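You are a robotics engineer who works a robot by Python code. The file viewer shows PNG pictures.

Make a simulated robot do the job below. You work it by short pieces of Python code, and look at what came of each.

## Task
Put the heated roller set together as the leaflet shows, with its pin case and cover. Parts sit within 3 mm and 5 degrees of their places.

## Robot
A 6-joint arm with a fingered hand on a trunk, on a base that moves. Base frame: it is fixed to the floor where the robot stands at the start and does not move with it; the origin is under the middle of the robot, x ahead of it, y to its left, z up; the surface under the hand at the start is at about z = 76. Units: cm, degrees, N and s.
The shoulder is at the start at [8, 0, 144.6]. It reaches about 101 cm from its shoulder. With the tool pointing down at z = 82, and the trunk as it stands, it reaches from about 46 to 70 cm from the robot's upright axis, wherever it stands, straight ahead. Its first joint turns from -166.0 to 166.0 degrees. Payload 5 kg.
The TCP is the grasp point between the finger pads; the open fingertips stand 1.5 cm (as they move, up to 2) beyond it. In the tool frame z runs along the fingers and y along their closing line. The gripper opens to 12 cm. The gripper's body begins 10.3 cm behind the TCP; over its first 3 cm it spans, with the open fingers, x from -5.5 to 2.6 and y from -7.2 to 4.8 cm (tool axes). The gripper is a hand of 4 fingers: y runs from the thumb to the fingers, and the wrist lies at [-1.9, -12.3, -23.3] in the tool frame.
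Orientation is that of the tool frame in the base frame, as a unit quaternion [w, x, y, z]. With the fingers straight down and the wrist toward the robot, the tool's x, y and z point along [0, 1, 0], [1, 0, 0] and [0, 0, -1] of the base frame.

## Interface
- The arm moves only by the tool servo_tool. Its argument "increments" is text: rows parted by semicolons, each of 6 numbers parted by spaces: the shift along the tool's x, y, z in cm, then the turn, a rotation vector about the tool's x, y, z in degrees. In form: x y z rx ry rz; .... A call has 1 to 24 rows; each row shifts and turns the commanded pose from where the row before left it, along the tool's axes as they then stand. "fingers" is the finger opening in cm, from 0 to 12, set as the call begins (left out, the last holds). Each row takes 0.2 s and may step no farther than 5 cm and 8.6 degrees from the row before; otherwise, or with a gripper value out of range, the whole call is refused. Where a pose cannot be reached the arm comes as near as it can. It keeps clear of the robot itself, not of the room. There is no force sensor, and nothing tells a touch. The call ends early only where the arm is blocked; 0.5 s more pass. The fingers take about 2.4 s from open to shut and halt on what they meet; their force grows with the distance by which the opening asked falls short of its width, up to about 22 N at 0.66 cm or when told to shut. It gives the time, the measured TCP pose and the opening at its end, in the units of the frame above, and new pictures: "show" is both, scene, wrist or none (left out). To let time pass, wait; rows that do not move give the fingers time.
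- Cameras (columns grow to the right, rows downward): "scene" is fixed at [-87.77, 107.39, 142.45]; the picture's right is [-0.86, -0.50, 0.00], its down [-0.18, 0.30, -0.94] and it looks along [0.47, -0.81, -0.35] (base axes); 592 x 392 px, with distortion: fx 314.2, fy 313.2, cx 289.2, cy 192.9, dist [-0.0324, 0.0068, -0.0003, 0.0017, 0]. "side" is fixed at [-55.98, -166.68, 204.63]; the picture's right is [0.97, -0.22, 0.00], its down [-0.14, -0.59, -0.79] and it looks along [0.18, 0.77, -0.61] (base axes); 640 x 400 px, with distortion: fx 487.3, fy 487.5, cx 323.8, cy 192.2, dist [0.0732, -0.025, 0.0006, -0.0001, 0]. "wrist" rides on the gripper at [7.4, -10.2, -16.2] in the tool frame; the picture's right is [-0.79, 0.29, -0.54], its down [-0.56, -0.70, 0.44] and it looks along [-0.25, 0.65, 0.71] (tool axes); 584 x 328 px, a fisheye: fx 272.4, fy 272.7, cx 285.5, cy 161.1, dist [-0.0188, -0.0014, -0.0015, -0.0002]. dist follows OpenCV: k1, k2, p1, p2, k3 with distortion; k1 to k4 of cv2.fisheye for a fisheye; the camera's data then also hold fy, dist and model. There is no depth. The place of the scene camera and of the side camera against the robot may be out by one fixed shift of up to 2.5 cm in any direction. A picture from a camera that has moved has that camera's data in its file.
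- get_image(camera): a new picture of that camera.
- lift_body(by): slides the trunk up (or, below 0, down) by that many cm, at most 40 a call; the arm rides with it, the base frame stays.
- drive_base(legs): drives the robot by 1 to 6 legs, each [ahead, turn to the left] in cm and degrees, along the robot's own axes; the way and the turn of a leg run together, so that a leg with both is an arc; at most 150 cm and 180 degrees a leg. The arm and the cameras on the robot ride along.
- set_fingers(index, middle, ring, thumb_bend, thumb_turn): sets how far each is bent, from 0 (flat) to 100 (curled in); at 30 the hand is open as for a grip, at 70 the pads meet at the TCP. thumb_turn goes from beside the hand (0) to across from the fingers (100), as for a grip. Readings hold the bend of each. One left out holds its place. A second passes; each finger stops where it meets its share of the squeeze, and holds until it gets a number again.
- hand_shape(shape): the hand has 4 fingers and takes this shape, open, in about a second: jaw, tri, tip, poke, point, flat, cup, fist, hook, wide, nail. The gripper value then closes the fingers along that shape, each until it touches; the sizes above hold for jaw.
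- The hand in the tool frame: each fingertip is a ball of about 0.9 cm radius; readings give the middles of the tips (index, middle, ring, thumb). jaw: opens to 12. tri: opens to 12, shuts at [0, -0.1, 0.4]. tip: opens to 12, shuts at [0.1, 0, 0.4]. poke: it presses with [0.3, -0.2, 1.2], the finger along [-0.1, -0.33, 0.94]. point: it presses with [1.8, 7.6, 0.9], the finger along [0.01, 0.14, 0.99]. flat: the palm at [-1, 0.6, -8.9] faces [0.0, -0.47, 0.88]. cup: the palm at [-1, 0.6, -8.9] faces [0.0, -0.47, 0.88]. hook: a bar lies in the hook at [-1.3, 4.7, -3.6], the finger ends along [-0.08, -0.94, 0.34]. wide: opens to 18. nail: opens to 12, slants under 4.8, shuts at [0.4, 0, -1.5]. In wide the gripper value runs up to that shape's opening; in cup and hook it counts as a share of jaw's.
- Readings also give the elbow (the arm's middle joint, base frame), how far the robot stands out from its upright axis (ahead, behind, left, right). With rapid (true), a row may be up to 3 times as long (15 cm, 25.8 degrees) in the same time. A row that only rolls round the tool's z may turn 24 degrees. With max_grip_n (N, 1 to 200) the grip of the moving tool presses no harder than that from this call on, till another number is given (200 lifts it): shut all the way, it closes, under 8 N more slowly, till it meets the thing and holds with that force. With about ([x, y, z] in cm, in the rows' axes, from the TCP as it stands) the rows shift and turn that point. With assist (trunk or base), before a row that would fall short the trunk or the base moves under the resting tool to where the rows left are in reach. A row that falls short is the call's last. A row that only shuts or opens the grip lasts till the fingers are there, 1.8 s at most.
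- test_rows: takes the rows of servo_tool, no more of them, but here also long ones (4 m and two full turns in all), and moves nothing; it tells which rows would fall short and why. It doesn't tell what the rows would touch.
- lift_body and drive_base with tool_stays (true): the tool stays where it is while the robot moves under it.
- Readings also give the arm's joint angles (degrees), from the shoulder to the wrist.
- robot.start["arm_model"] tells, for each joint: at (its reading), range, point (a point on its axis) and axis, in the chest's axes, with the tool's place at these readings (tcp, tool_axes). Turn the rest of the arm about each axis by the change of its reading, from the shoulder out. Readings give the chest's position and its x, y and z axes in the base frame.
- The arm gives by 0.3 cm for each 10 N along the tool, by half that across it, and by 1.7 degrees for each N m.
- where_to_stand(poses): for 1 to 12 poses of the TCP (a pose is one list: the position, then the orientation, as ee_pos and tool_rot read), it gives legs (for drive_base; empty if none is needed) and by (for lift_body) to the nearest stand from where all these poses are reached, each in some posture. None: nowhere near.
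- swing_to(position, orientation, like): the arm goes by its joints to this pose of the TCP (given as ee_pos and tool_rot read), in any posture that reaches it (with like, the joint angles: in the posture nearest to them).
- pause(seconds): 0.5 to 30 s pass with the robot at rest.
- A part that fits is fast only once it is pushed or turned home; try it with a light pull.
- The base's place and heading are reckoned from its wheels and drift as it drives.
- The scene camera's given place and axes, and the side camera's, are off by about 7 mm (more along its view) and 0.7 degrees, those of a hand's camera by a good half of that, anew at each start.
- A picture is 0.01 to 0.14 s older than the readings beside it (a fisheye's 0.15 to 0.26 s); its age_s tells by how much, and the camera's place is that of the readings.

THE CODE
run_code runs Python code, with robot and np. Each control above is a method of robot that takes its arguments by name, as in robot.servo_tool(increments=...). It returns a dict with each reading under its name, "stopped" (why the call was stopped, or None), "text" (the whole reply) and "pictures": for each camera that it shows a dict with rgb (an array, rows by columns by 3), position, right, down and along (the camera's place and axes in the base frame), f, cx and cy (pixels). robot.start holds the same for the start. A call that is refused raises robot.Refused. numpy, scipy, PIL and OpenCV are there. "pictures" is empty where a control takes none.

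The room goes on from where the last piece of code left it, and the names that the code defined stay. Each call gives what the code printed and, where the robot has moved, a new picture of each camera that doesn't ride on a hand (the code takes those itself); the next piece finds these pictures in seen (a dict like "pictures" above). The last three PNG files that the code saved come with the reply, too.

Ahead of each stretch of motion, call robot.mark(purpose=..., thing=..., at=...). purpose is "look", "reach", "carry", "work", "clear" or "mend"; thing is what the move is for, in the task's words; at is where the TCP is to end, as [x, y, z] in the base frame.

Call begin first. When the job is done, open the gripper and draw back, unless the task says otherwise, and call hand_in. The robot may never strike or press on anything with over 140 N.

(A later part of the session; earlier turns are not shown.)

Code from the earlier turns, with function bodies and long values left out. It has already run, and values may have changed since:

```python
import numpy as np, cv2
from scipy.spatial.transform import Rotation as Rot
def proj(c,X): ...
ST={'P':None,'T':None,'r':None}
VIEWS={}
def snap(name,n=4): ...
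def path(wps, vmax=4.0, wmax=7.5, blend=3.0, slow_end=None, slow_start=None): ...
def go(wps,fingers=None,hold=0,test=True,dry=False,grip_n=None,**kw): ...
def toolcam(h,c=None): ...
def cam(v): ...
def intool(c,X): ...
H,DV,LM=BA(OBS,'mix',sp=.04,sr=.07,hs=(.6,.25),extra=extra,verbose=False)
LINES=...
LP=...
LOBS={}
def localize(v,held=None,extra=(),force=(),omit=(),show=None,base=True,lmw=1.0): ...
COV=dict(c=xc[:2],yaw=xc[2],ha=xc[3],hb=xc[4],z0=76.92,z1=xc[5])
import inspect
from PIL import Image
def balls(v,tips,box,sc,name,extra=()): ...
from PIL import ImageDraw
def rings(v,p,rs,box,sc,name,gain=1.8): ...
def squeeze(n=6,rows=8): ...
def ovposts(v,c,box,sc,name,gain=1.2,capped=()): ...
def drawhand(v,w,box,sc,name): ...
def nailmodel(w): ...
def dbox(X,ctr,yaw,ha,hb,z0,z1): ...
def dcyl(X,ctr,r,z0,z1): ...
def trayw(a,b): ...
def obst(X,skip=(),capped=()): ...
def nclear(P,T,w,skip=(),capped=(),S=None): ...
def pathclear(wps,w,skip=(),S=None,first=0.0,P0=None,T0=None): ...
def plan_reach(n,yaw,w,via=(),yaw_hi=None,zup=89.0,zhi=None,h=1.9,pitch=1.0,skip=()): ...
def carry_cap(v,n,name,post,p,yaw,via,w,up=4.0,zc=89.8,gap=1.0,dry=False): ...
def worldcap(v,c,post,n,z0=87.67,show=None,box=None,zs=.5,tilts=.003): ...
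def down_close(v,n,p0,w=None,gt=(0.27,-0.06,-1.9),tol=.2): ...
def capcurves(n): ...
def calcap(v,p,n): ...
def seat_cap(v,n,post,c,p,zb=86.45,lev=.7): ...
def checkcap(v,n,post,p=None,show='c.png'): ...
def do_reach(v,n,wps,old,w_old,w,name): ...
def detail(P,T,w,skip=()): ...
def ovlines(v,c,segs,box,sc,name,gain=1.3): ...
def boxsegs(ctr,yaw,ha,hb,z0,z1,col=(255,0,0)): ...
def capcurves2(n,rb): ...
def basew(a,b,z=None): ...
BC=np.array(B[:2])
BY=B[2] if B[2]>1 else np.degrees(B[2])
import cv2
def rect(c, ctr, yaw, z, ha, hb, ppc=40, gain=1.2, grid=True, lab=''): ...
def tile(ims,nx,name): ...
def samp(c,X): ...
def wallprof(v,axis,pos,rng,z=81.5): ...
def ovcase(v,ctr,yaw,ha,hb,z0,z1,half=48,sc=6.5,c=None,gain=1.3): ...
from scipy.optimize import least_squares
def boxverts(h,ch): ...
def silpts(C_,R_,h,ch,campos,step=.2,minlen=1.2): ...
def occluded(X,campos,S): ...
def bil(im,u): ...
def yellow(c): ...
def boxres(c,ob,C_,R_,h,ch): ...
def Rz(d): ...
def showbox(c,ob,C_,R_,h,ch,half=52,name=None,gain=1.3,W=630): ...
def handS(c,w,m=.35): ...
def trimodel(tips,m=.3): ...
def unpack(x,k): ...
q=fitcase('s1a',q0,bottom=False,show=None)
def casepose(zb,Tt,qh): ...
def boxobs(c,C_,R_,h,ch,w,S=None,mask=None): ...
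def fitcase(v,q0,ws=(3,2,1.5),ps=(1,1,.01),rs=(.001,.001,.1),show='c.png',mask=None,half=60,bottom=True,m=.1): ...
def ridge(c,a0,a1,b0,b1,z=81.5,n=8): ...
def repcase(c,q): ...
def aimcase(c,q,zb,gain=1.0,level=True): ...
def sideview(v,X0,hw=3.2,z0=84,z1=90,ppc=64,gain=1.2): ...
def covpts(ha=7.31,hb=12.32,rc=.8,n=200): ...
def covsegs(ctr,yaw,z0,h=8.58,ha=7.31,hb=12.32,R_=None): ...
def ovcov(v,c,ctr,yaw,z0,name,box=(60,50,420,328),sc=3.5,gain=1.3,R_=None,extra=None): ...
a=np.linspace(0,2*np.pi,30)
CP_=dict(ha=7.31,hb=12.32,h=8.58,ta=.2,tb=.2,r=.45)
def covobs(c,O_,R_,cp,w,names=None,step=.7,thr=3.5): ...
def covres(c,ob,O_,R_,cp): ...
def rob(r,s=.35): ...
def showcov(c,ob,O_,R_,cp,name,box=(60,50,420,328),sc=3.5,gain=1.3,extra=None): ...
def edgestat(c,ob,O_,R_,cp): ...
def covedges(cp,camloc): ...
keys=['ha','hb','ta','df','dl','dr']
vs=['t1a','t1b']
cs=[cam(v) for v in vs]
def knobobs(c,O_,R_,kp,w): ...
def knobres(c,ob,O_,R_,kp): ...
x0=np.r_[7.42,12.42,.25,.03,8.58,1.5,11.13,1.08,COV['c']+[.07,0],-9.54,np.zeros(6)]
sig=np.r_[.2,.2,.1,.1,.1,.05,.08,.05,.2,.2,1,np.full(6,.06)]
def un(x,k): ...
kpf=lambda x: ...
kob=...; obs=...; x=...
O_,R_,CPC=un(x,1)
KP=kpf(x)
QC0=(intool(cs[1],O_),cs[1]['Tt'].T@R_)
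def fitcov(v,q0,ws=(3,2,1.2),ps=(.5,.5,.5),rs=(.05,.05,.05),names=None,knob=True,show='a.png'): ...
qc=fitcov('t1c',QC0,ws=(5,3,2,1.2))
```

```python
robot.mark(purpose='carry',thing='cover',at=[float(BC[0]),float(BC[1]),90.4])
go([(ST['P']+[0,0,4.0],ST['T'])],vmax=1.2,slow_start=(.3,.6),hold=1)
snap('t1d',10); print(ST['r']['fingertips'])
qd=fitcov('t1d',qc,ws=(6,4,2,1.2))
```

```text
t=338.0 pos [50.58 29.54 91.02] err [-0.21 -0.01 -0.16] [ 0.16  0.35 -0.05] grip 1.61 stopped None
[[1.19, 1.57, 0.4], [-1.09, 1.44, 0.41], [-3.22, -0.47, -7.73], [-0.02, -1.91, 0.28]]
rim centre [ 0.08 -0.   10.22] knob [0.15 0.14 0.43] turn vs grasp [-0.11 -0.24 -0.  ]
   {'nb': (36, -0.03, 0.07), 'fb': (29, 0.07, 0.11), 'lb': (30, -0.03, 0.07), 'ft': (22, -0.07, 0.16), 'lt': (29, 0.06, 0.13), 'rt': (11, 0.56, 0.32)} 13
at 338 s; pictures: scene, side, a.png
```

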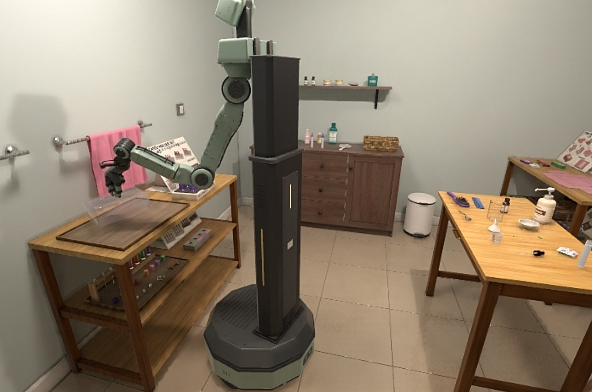

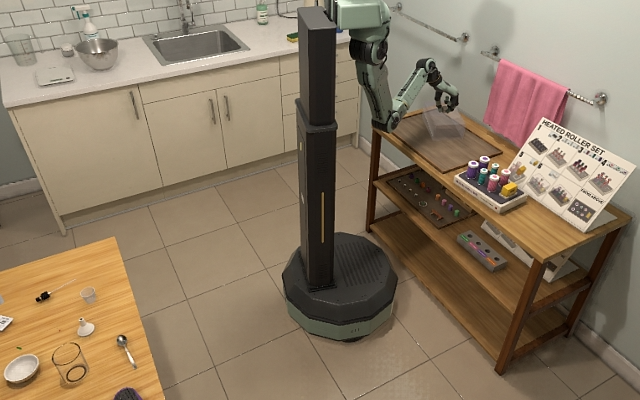

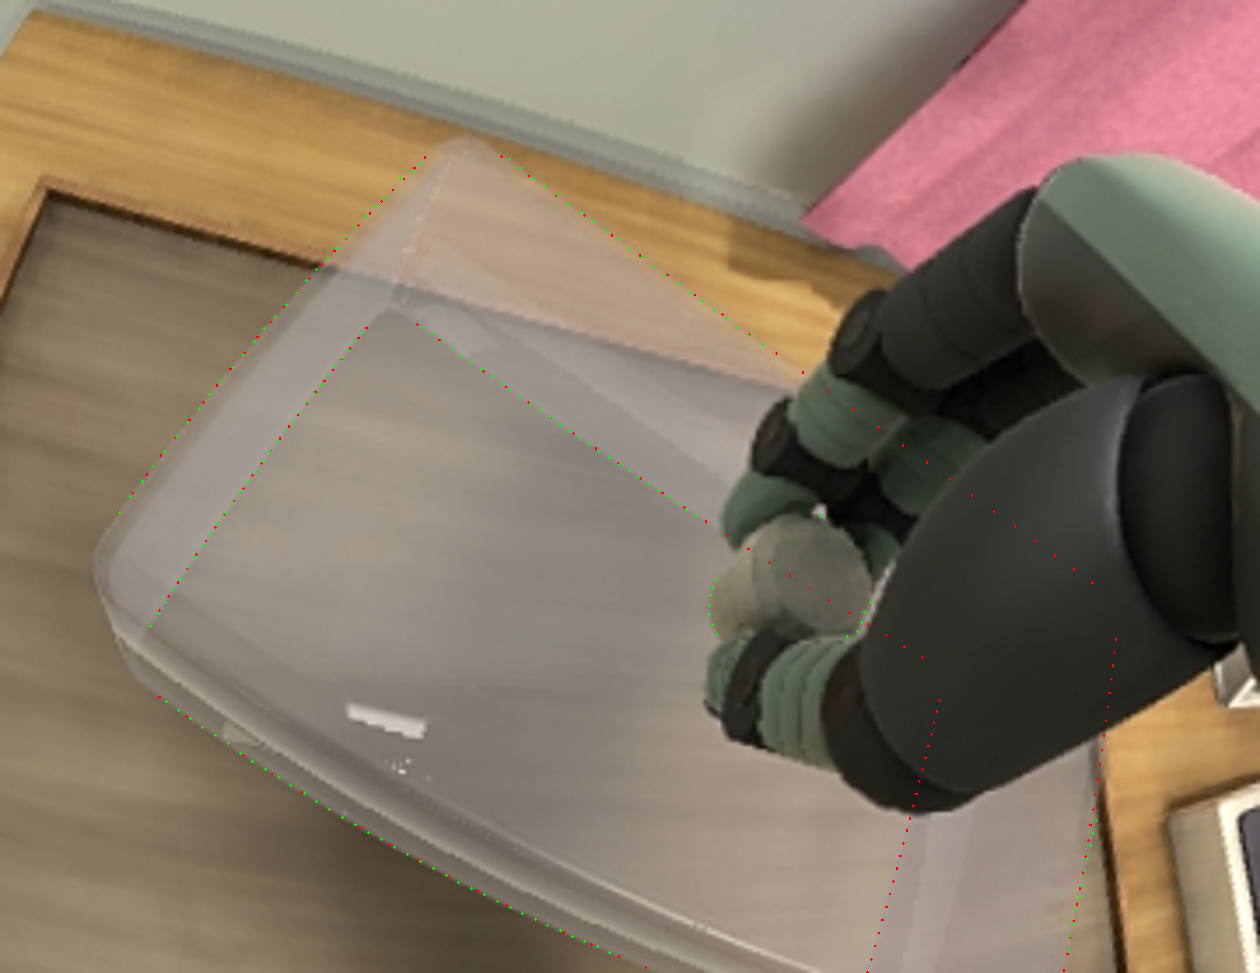

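```python
def plateedge(v,side,rng,z=80.59):
    cc=cam(v); s=np.arange(-.7,.7,.01); t=np.linspace(*rng,15); S_,T_=np.meshgrid(s,t,indexing='ij')
    X={'l':lambda:basew(T_,12.05+S_,z),'r':lambda:basew(T_,-12.05-S_,z),'f':lambda:basew(7+S_,T_,z),'n':lambda:basew(-7-S_,T_,z)}[side]()
    g=samp(cc,X).mean((1,2)); lo=g[:25].mean(); k=np.gradient(g).argmax(); hi=g[min(k+25,len(g)-1)]; lo=g[max(k-25,0)]; i=np.where((g[:-1]<(lo+hi)/2)&(g[1:]>=(lo+hi)/2))[0]; i=i[np.abs(i-k).argmin()]
    cl=Rz(BY).T@(cc['position']-np.r_[BC,z]); return v,round(float((12.05 if side in 'lr' else 7)+s[i]),2),cl.round(1).tolist()
for v,rng in [('vC',(-6,-4)),('vC',(4,6)),('p2a',(4,6)),('s2a',(-6,-4.5)),('s2b',(-6,-4.5)),('m5b',(4.2,5.5)),('m6b',(-6,-5.5))]: print('right',plateedge(v,'r',rng))
for v,rng in [('vC',(-5,5)),('p2a',(-5,5)),('s2a',(-6,-5)),('s2b',(-6,-5)),('m5a',(-1,1)),('m3a',(-1,1)),('m1a',(-3,5)),('m2a',(-6,3))]: print('left',plateedge(v,'l',rng))
for v,rng in [('s2a',(-10,10)),('vC',(-10,10)),('m6a',(-8,2)),('m4a',(0,8))]: print('near',plateedge(v,'n',rng))
for v,rng in [('s2a',(-7.5,-5.5)),('vC',(-5,0)),('m1a',(7,11)),('m3a',(3,5))]: print('far',plateedge(v,'f',rng))
```

```text
right ('vC', 11.86, [-14.2, 6.5, 28.6])
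right ('vC', 11.86, [-14.2, 6.5, 28.6])
right ('p2a', 11.87, [-6.6, 4.2, 28.1])
right ('s2a', 11.89, [-10.0, -1.4, 22.0])
right ('s2b', 11.89, [-9.7, -1.4, 21.1])
right ('m5b', 11.89, [-1.6, 8.2, 21.4])
right ('m6b', 11.88, [-3.6, 9.7, 21.3])
left ('vC', 12.07, [-14.2, 6.5, 28.6])
left ('p2a', 12.07, [-6.6, 4.2, 28.1])
left ('s2a', 12.09, [-10.0, -1.4, 22.0])
left ('s2b', 12.08, [-9.7, -1.4, 21.1])
left ('m5a', 12.08, [-1.5, 7.9, 23.0])
left ('m3a', 12.11, [-2.2, 13.2, 23.0])
left ('m1a', 12.18, [-0.4, 19.7, 23.5])
left ('m2a', 12.19, [-5.3, 20.3, 23.1])
near ('s2a', 7.03, [-10.0, -1.4, 22.0])
near ('vC', 7.05, [-14.2, 6.5, 28.6])
near ('m6a', 7.0, [-4.2, 10.8, 21.5])
near ('m4a', 7.02, [-7.8, 13.7, 23.0])
far ('s2a', 7.0, [-10.0, -1.4, 22.0])
far ('vC', 7.01, [-14.2, 6.5, 28.6])
far ('m1a', 7.0, [-0.4, 19.7, 23.5])
far ('m3a', 7.09, [-2.2, 13.2, 23.0])
at 338 s; pictures: none, as the robot has not moved
```

```python
PC=basew(-0.01,0.11); print(PC)
Tt=Rz(BY)@qd[1].T
Pt=np.r_[PC,81.7]-Tt@qd[0]-np.array([-.25,0,-.17]); P=ST['P']; print(Pt)
from scipy.spatial.transform import Slerp
Tm_=Slerp([0,1],Rot.from_matrix([ST['T'],Tt]))
wps=[(np.r_[P[:2]+[0,-1],99.0],Tm_(.03).as_matrix()),(np.array([50.8,12,100.8]),Tm_(.4).as_matrix()),(np.r_[Pt[:2],100.8],Tt),(np.r_[Pt[:2],96.0],Tt),(Pt,Tt)]
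rimp=np.c_[covpts(7.3,12.3,n=120),np.zeros(120)]
S=np.vstack([np.c_[qd[0]+(rimp+[0,0,z])@qd[1].T,np.full(120,.12)] for z in (.1,4,8.4)])
pathclear(wps,2,skip=['case','cover'],S=S); go(wps+[(Pt-[0,0,2],Tt)],blend=2.5,vmax=3.0,dry=True)
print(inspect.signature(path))
```

```text
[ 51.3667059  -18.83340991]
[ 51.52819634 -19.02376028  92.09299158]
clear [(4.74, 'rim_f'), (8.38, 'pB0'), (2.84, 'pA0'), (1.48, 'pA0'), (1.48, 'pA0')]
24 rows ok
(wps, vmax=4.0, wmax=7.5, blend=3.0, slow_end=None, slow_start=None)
at 338 s; pictures: scene, side
```

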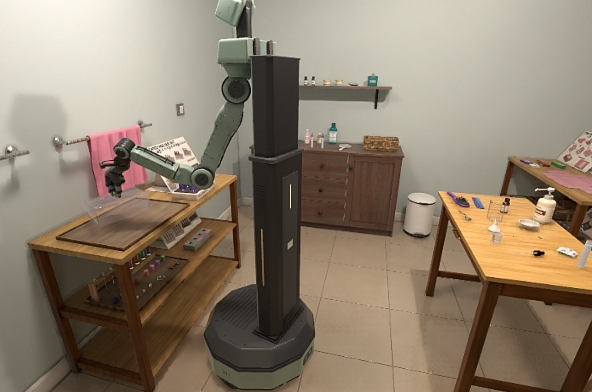

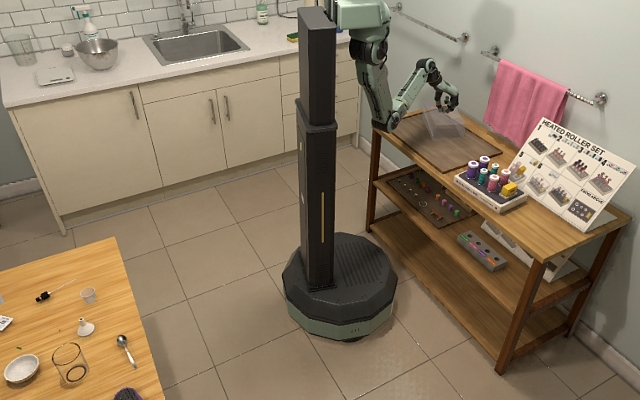

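```python
import inspect
robot.mark(purpose='carry',thing='cover',at=[51.53,-19.02,90.45])
r=go(wps,blend=2.5,vmax=3.0,hold=3,slow_start=(.8,1.5))
snap('cv1')
print(ST['P'],ST['Pm'])
Image.fromarray(VIEWS['cv1']['rgb'].astype(np.uint8)).resize((1752,984),Image.BICUBIC).save('b.png')
```

```text
t=342.9 pos [ 51.42 -19.06  92.02] err [-0.11 -0.04 -0.07] [ 0.04  0.43 -0.14] grip 1.56 stopped None
[ 51.52819634 -19.02376028  92.09299158] [ 51.42 -19.06  92.02]
at 343 s; pictures: scene, side, b.png
```

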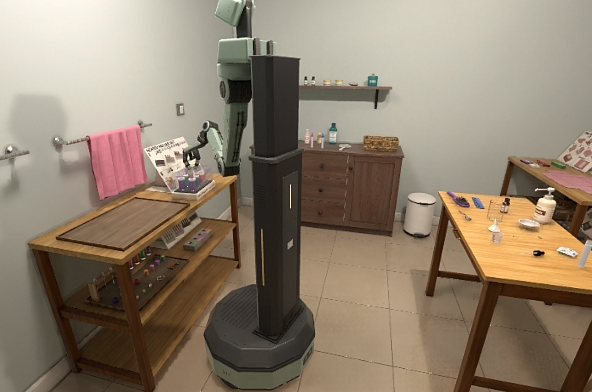

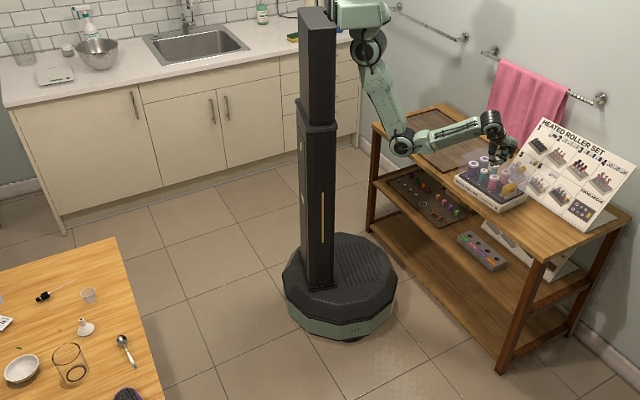

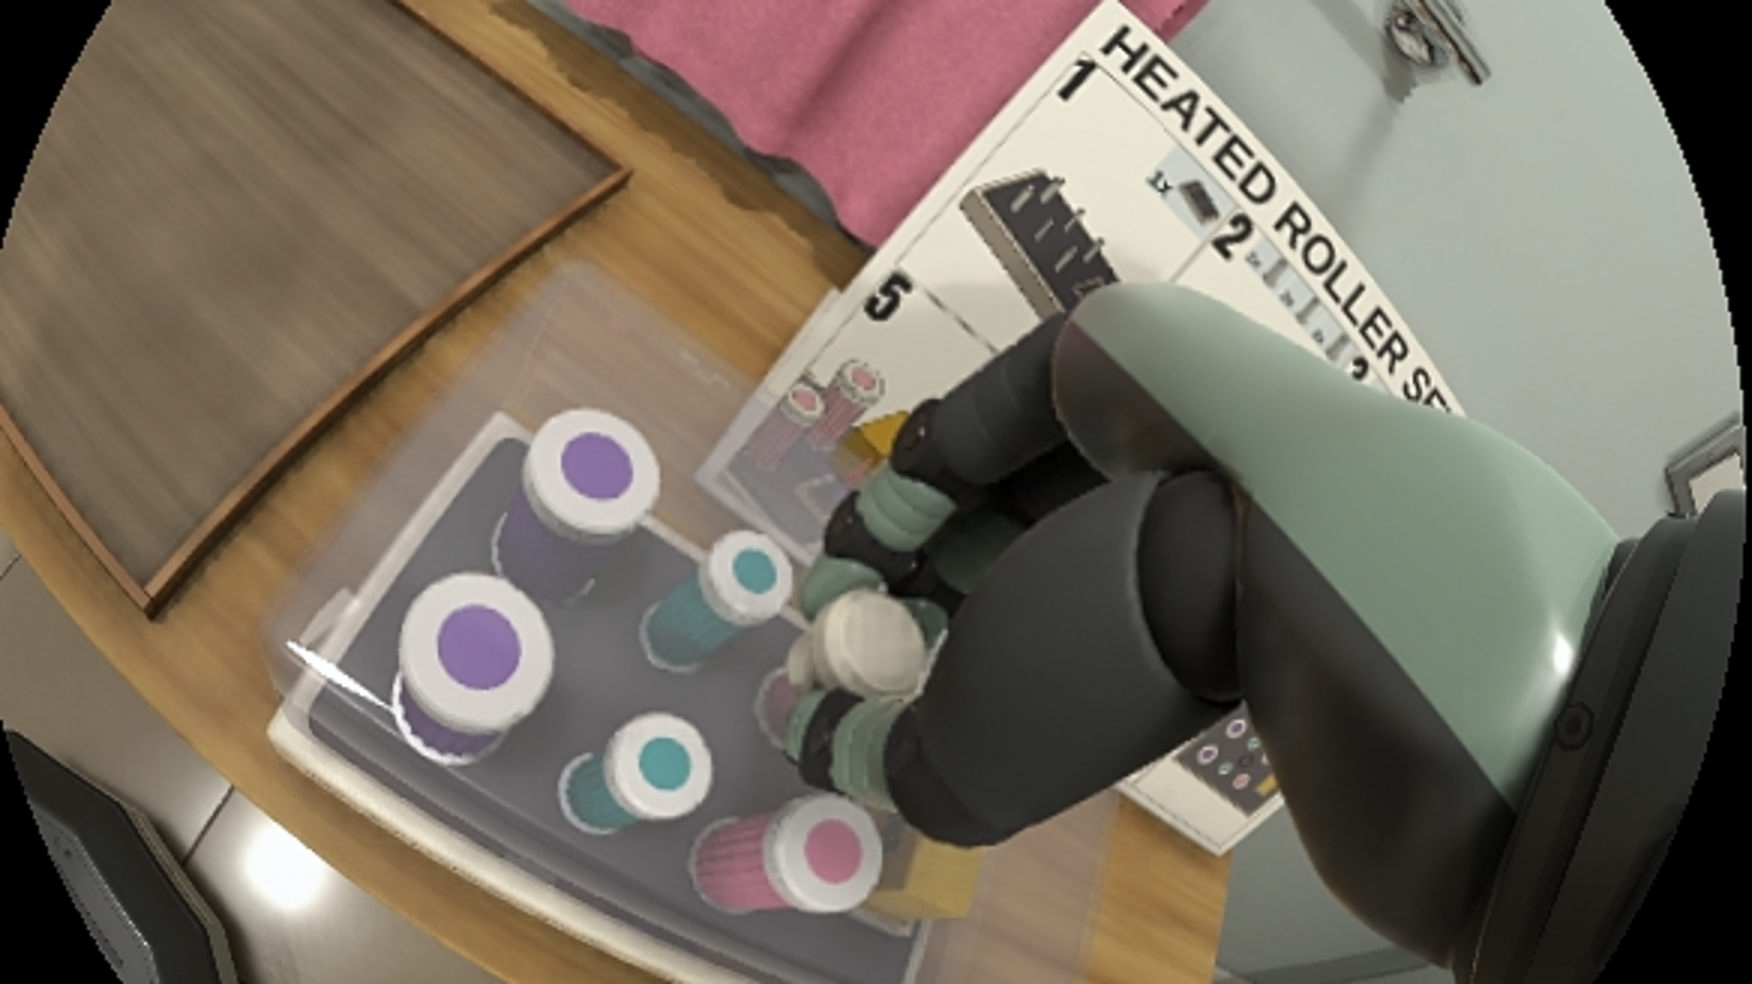

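```python
c=localize('cv1',held=[])
print(c['Pt'],ST['Pm'])
q=fitcov('cv1',qd)
C_=c['Pt']+c['Tt']@q[0]; R_=c['Tt']@q[1]
print('rim',C_.round(2),'rel PC (base axes)',(Rz(BY).T@(C_-np.r_[PC[:2],80.2])).round(2),'rot',np.degrees(Rot.from_matrix(Rz(BY).T@R_).as_rotvec()).round(2))
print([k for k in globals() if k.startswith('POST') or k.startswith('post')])
```

```text
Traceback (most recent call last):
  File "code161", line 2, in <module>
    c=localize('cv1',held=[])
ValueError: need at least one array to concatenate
at 343 s; pictures: none, as the robot has not moved
```

```python
c=localize('cv1')
print(c['Pt'],ST['Pm'])
ovlines_sig=inspect.signature(ovlines); print(ovlines_sig, LINES, LP)
q=fitcov('cv1',qd)
C_=c['Pt']+c['Tt']@q[0]; R_=c['Tt']@q[1]
print('rim',C_.round(2),'rel PC (base axes)',(Rz(BY).T@(C_-np.r_[PC[:2],80.2])).round(2),'rot',np.degrees(Rot.from_matrix(Rz(BY).T@R_).as_rotvec()).round(2))
ims=[]
for n_,p_ in (('purcap1','pB0'),('purcap2','pA0'),('tealcap1','pB1'),('tealcap2','pA1'),('pinkcap_near','pA2')):
    try: checkcap('cv1',n_,p_,show=None)
    except Exception as e: print(n_,e)
im=Image.fromarray(VIEWS['cv1']['rgb'].astype(np.uint8)).resize((1752,984),Image.BICUBIC); d=ImageDraw.Draw(im)
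for k,U in LOBS['cv1'].items():
    for u in (U+.5)*3: d.ellipse([u[0]-1.5,u[1]-1.5,u[0]+1.5,u[1]+1.5],fill=(255,0,0))
im.save('b.png')
```

```text
loc cv1 [-0.01  0.06  0.01 -0.03 -0.06 -0.01] lm 0 rms 0.0 {'pl': (24, -0.18), 'pn': (32, 0.02), 'pf': (7, 0.11), 'wl': (27, 0.11), 'wf': (8, -0.03)} true-cmd [-0.15 -0.02 -0.09]
[ 51.37772811 -19.04659868  92.00022587] [ 51.42 -19.06  92.02]
(v, c, segs, box, sc, name, gain=1.3) {'pl': (1, 1, 6.0, 1), 'pr': (1, -1, 6.0, 1), 'pn': (0, -1, 11, 1), 'pf': (0, 1, 11, 1), 'wl': (1, 1, 7.3, -1), 'wr': (1, -1, 7.3, -1), 'wf': (0, 1, 12.3, -1)} {'pl': array([12.1022068 , 80.38141795]), 'pr': array([12.1022068 , 80.34804409]), 'pn': array([ 7.01173846, 80.49663005]), 'pf': array([ 7.01173846, 80.5879029 ]), 'wl': array([13.00508057, 80.16503307]), 'wr': array([12.72062832, 80.16503307]), 'wf': array([ 7.93536119, 80.05625328])}
rim centre [ 0.2   0.08 10.17] knob [0.26 0.35 0.38] turn vs grasp [-0.06  0.54 -0.37]
   {'fb': (9, 0.46, 0.41), 'lb': (22, 0.55, 0.15), 'rb': (3, 0.25, 0.02), 'ft': (20, 0.07, 0.18), 'lt': (21, 0.39, 0.31), 'rt': (7, -0.07, 0.29)} 6
rim [ 51.42 -18.71  81.83] rel PC (base axes) [0.09 0.1  1.63] rot [ 0.27  1.21 -0.41]
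held [8.09 3.35 4.3 ] tilt [-1.2 -0.1] n [44, 6, 12] res [0.13, 0.16, 0.29]
pB0 dot [ 51.88 -10.25  87.81] on axis [ 51.98 -10.21  87.65] [ 51.97 -10.19] lean [ 0.5 -0.4]
held [ 8.07 -3.35  4.3 ] tilt [-0.3  0.7] n [44, 6, 12] res [0.11, 0.18, 0.46]
pA0 dot [ 45.56 -12.49  87.76] on axis [ 45.54 -12.5   87.84] [ 45.53 -12.47] lean [0.9 0.7]
held [2.32 3.45 4.29] tilt [-1.8  1.9] n [44, 6, 12] res [0.09, 0.36, 0.17]
pB1 dot [ 53.88 -15.66  87.76] on axis [ 53.9  -15.66  87.73] [ 53.9  -15.64] lean [ 2.6 -0.4]
held [ 2.29 -3.37  4.24] tilt [-2.7  1.5] n [44, 6, 12] res [0.07, 0.75, 0.17]
pA1 dot [ 47.45 -17.95  87.77] on axis [ 47.45 -17.95  87.78] [ 47.46 -17.92] lean [ 2.4 -1.3]
held [-3.29 -3.32  4.18] tilt [-0.9 -0.8] n [44, 6, 12] res [0.11, 0.71, 0.12]
pA2 dot [ 49.35 -23.2   87.77] on axis [ 49.34 -23.19  87.78] [ 49.33 -23.21] lean [-0.3 -0.4]
at 343 s; pictures: a.png, b.png
```

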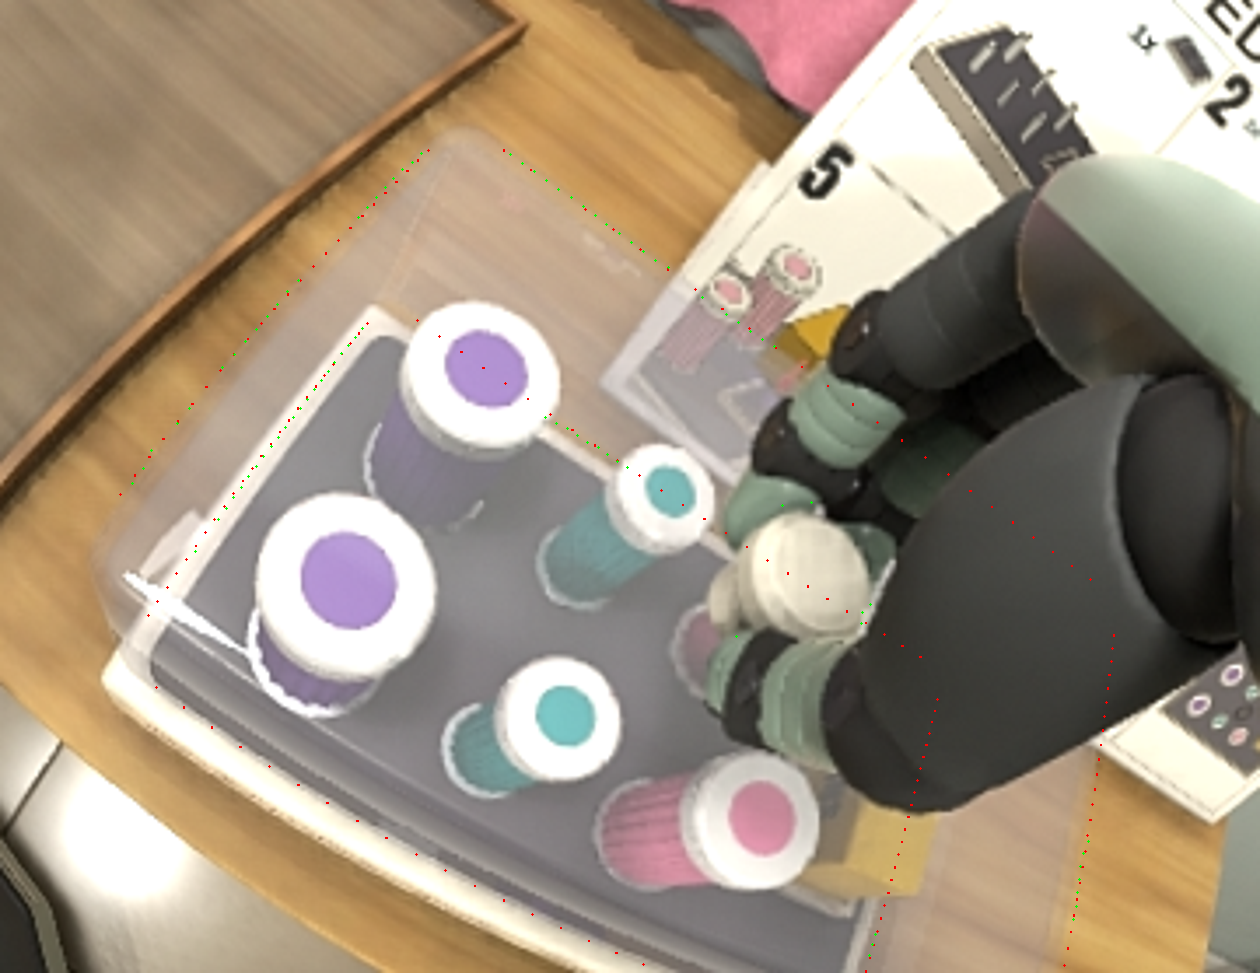

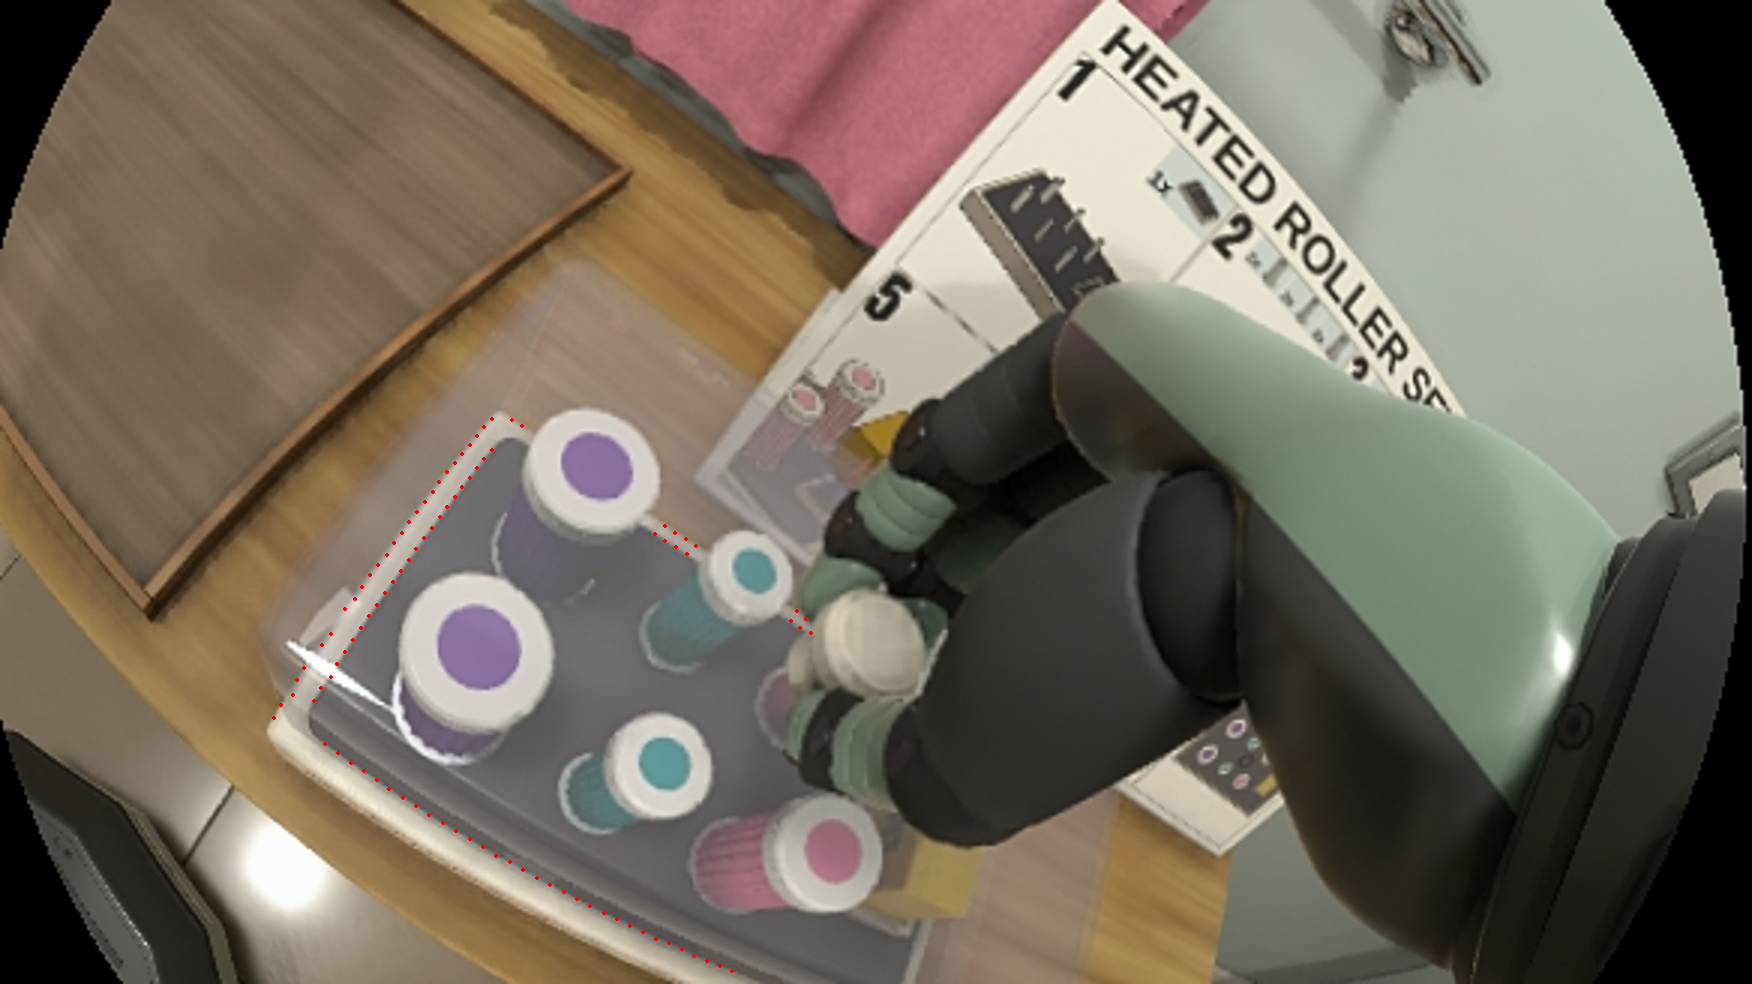

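```python
print(list(VIEWS)[-6:])
print(CPC,KP)
vp=list(VIEWS)[-2]
q_a=fitcov(vp,qd,show=None)
q_b=fitcov('cv1',qd,names=['ft','lt','rt'],show=None)
q_c=fitcov(vp,qd,names=['ft','lt','rt'],show=None)
for q_ in (qd,q,q_a,q_b,q_c):
    C_=c['Pt']+c['Tt']@q_[0]; R_=c['Tt']@q_[1]
    print('rel PC',(Rz(BY).T@(C_-np.r_[PC[:2],80.2])).round(2),'rot',np.degrees(Rot.from_matrix(Rz(BY).T@R_).as_rotvec()).round(2))
A=VIEWS[vp]['rgb']; B_=VIEWS['cv1']['rgb']
box=(70,70,400,328)
ia=Image.fromarray(np.clip(A*1.2,0,255).astype(np.uint8)).crop(box).resize((1320,1032),Image.BICUBIC); ib=Image.fromarray(np.clip(B_*1.2,0,255).astype(np.uint8)).crop(box).resize((1320,1032),Image.BICUBIC)
ia.save('a.png'); ib.save('b.png')
```

```text
['s2d', 't1a', 't1b', 't1c', 't1d', 'cv1']
{'ha': np.float64(7.421239071369539), 'hb': np.float64(12.411369740697117), 'h': np.float64(8.616111207843494), 'ta': np.float64(0.24334807966256045), 'tb': np.float64(0.24334807966256045), 'r': 0.45, 'df': np.float64(0.04163267574454746), 'dl': np.float64(0.04163267574454746), 'dr': np.float64(0.04163267574454746)} (np.float64(1.4917825724055647), np.float64(11.137229293457297), np.float64(1.0402528280031091), np.float64(8.616111207843494))
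rim centre [ 0.08  0.   10.22] knob [0.15 0.14 0.43] turn vs grasp [-0.11 -0.24 -0.  ]
   {'nb': (36, -0.03, 0.07), 'fb': (29, 0.07, 0.11), 'lb': (30, -0.02, 0.07), 'ft': (22, -0.08, 0.15), 'lt': (29, 0.06, 0.13), 'rt': (11, 0.56, 0.36)} 13
rim centre [ 0.33 -0.12 10.06] knob [0.12 0.42 0.27] turn vs grasp [1.55 2.07 0.76]
   {'ft': (22, 0.02, 0.12), 'lt': (21, 0.02, 0.13), 'rt': (7, 0.06, 0.08)} 15
rim centre [ 0.08 -0.08 10.15] knob [0.12 0.03 0.35] turn vs grasp [ 0.05 -0.42  0.07]
   {'ft': (22, -0.0, 0.12), 'lt': (28, 0.0, 0.09), 'rt': (11, 0.14, 0.41)} 13
rel PC [ 0.01 -0.02  1.58] rot [ 0.22  0.43 -0.04]
rel PC [0.09 0.1  1.63] rot [ 0.27  1.21 -0.41]
rel PC [ 0.01 -0.02  1.58] rot [ 0.22  0.43 -0.04]
rel PC [-0.11  0.23  1.75] rot [1.87 2.74 0.72]
rel PC [-0.07 -0.02  1.65] rot [0.37 0.25 0.03]
at 343 s; pictures: a.png, b.png
```

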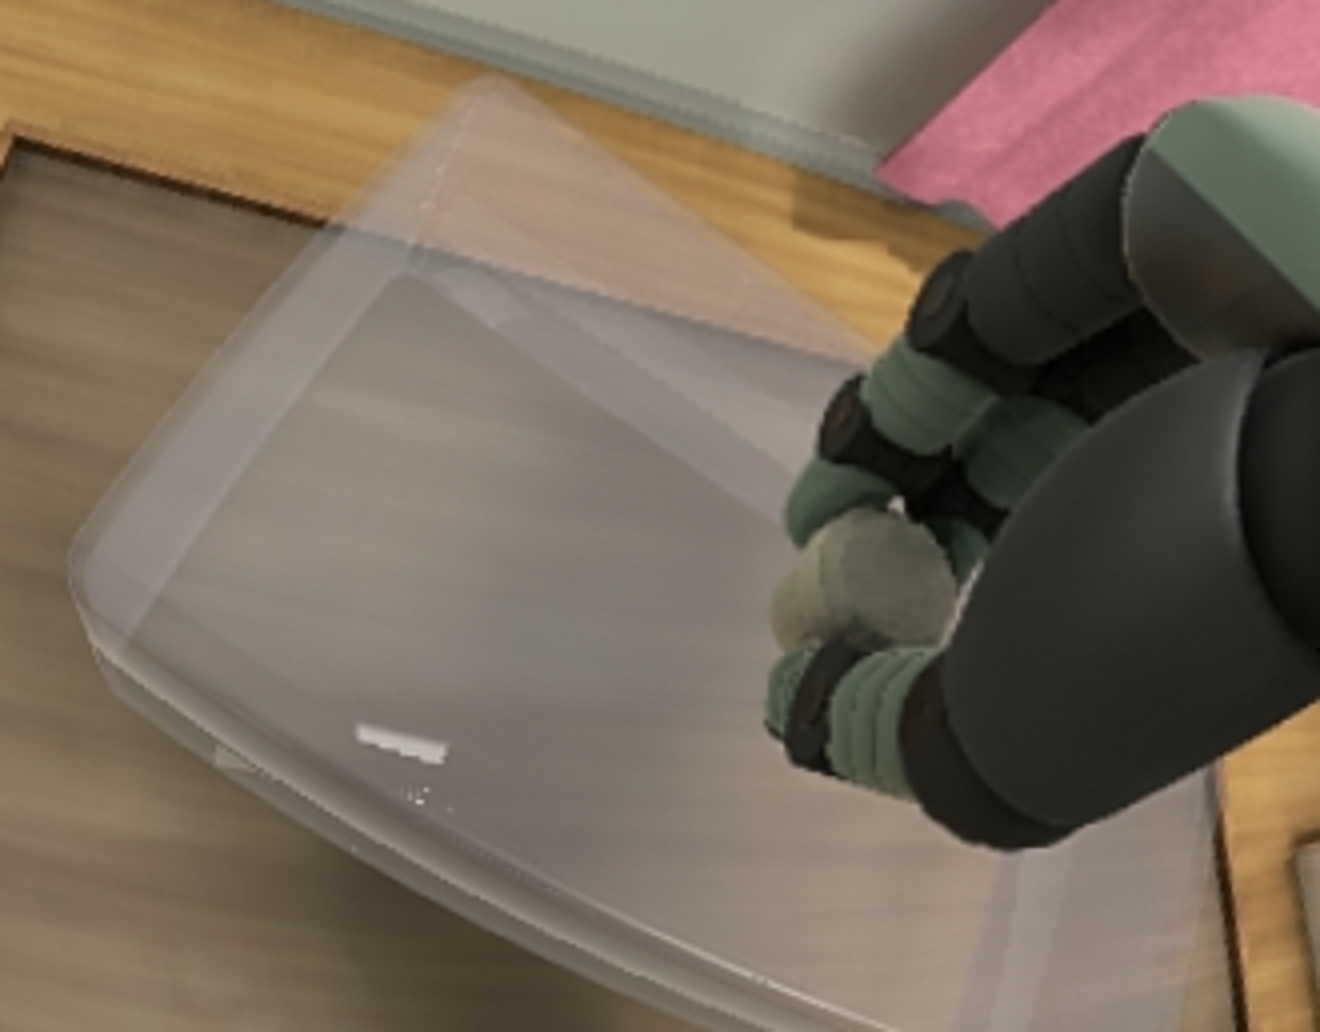

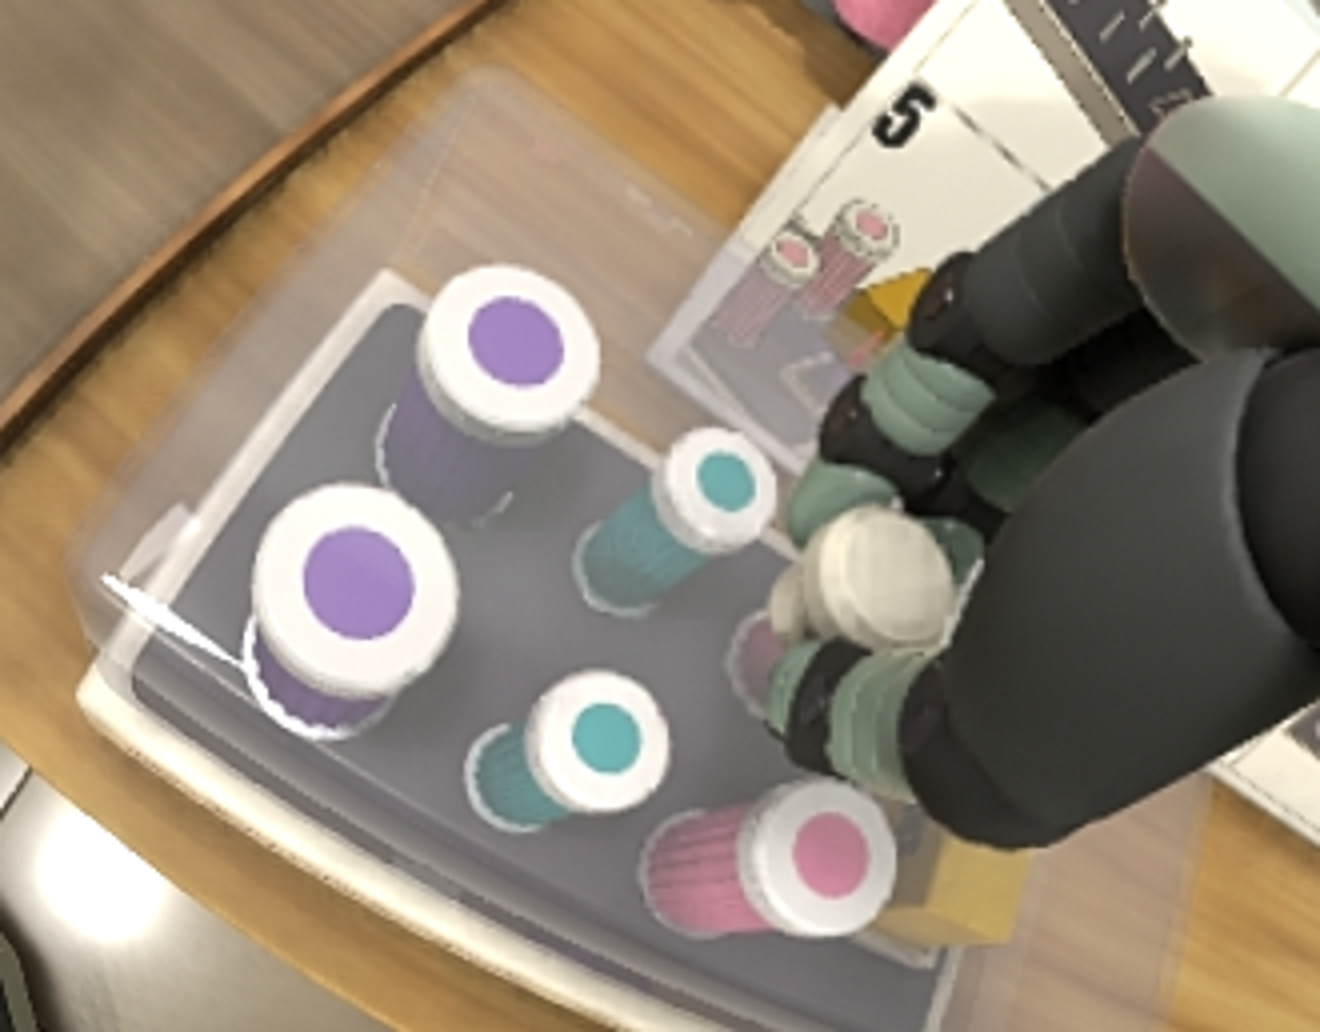

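```python
tcA=toolcam(H,VIEWS['t1d']); tcA['rgb']=VIEWS['t1d']['rgb']; tcB=toolcam(H,VIEWS['cv1']); tcB['rgb']=VIEWS['cv1']['rgb']
def strip(tc,qq,nm,w=14,sc=6,ext=1.5):
    E=covedges(CPC,qq[1].T@(tc['position']-qq[0])); a,b,dn=E[nm]; L_=np.linalg.norm(b-a); u=(b-a)/L_
    ts=np.linspace(-ext,L_+ext,500); X=qq[0]+(a+ts[:,None]*u)@qq[1].T
    U=proj(tc,X); U1=proj(tc,X+qq[1]@u*.1); U2=proj(tc,X+qq[1]@dn*.1); tn=U1-U; tn/=np.linalg.norm(tn,axis=1)[:,None]; N=np.c_[tn[:,1],-tn[:,0]]; N*=np.sign(((U2-U)*N).sum(1))[:,None]
    s=np.arange(-w,w+.01,1/sc); PP=U[None]+s[:,None,None]*N[None]
    im=cv2.remap(np.asarray(tc['rgb'],np.float32),PP[...,0].astype(np.float32),PP[...,1].astype(np.float32),cv2.INTER_CUBIC)
    im=np.clip(im*1.2,0,255).astype(np.uint8); im[len(s)//2,::12]=(255,0,0); return im
rows=[]
for nm in ['nb','lb','fb','rb','ft','lt','rt']:
    rows.append(np.hstack([strip(tcA,qd,nm),np.zeros((169,6,3),np.uint8),strip(tcB,qd,nm)])); rows.append(np.zeros((5,1006,3),np.uint8))
Image.fromarray(np.vstack(rows)).save('a.png')
```

```text
at 343 s; pictures: a.png
```

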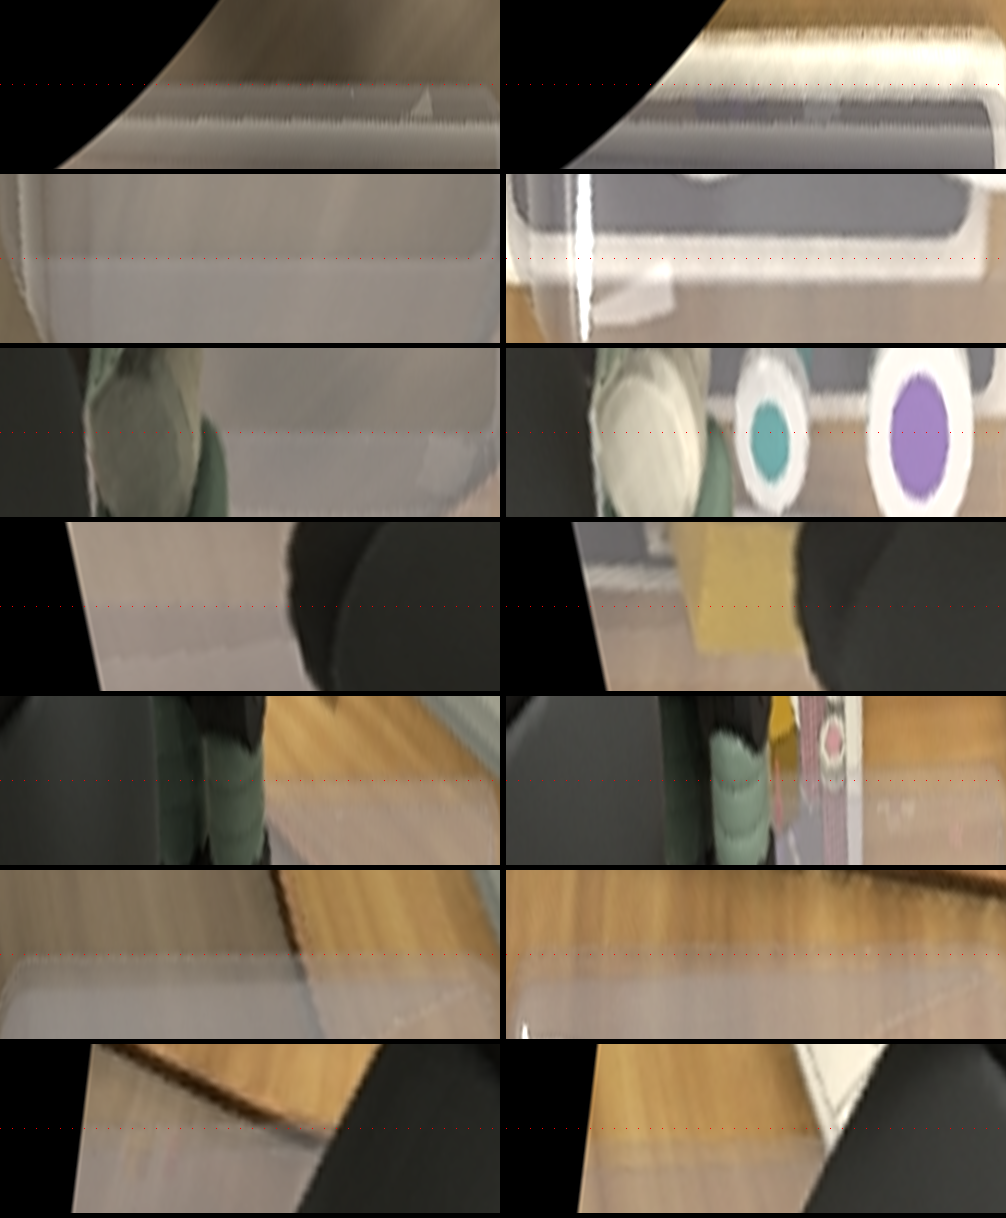

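```python
def prof(tc,qq,nm,t0,t1,w=10):
    E=covedges(CPC,qq[1].T@(tc['position']-qq[0])); a,b,dn=E[nm]; L_=np.linalg.norm(b-a); u=(b-a)/L_
    ts=np.linspace(t0*L_,t1*L_,60); X=qq[0]+(a+ts[:,None]*u)@qq[1].T
    U=proj(tc,X); U1=proj(tc,X+qq[1]@u*.1); U2=proj(tc,X+qq[1]@dn*.1); tn=U1-U; tn/=np.linalg.norm(tn,axis=1)[:,None]; N=np.c_[tn[:,1],-tn[:,0]]; N*=np.sign(((U2-U)*N).sum(1))[:,None]
    s=np.arange(-w,w+.01,.25); return s,bil(np.asarray(tc['rgb'],np.float32),U[None]+s[:,None,None]*N[None]).mean(1),np.mean(((U2-U)*N).sum(1))*10
def plotprofs(items,name):
    W_=420;H_=300; im=Image.new('RGB',(W_*3,H_*((len(items)+2)//3)),'white'); d=ImageDraw.Draw(im)
    for i,(lab_,s,p,k) in enumerate(items):
        x0_,y0_=(i%3)*W_,(i//3)*H_; lo,hi=p.min()-3,p.max()+3; xs_=x0_+10+(s-s[0])/(s[-1]-s[0])*400
        for g in np.arange(np.ceil(s[0]),s[-1]+.1): xx=x0_+10+(g-s[0])/(s[-1]-s[0])*400; d.line([xx,y0_+15,xx,y0_+H_-5],fill=(0,0,0) if g==0 else (220,220,220))
        for ch_,col_ in enumerate(['red','green','blue']): d.line(list(zip(xs_,y0_+H_-5-(p[:,ch_]-lo)/(hi-lo)*(H_-20))),fill=col_,width=2)
        e=p[:,2]-p[:,1]; d.line(list(zip(xs_,y0_+H_-5-(e-e.min())/(np.ptp(e)+1e-6)*(H_-20))),fill='orange',width=1)
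        d.text((x0_+10,y0_+2),'%s %.1f px/cm lo %d hi %d'%(lab_,k,lo,hi),fill='black')
    im.save(name)
it=[]
for tc_,l in ((tcA,'A'),(tcB,'B')):
    for nm,t0,t1 in (('nb',.35,.5),('nb',.75,1.),('lb',.35,.95)): it.append((l+nm+str(t0),*prof(tc_,qd,nm,t0,t1)))
for tc_,l in ((tcA,'A'),(tcB,'B')):
    for nm,t0,t1 in (('rb',.1,.27),('rb',.38,.55),('fb',.67,.72)): it.append((l+nm+str(t0),*prof(tc_,qd,nm,t0,t1)))
plotprofs(it,'a.png')
```

```text
at 343 s; pictures: a.png
```

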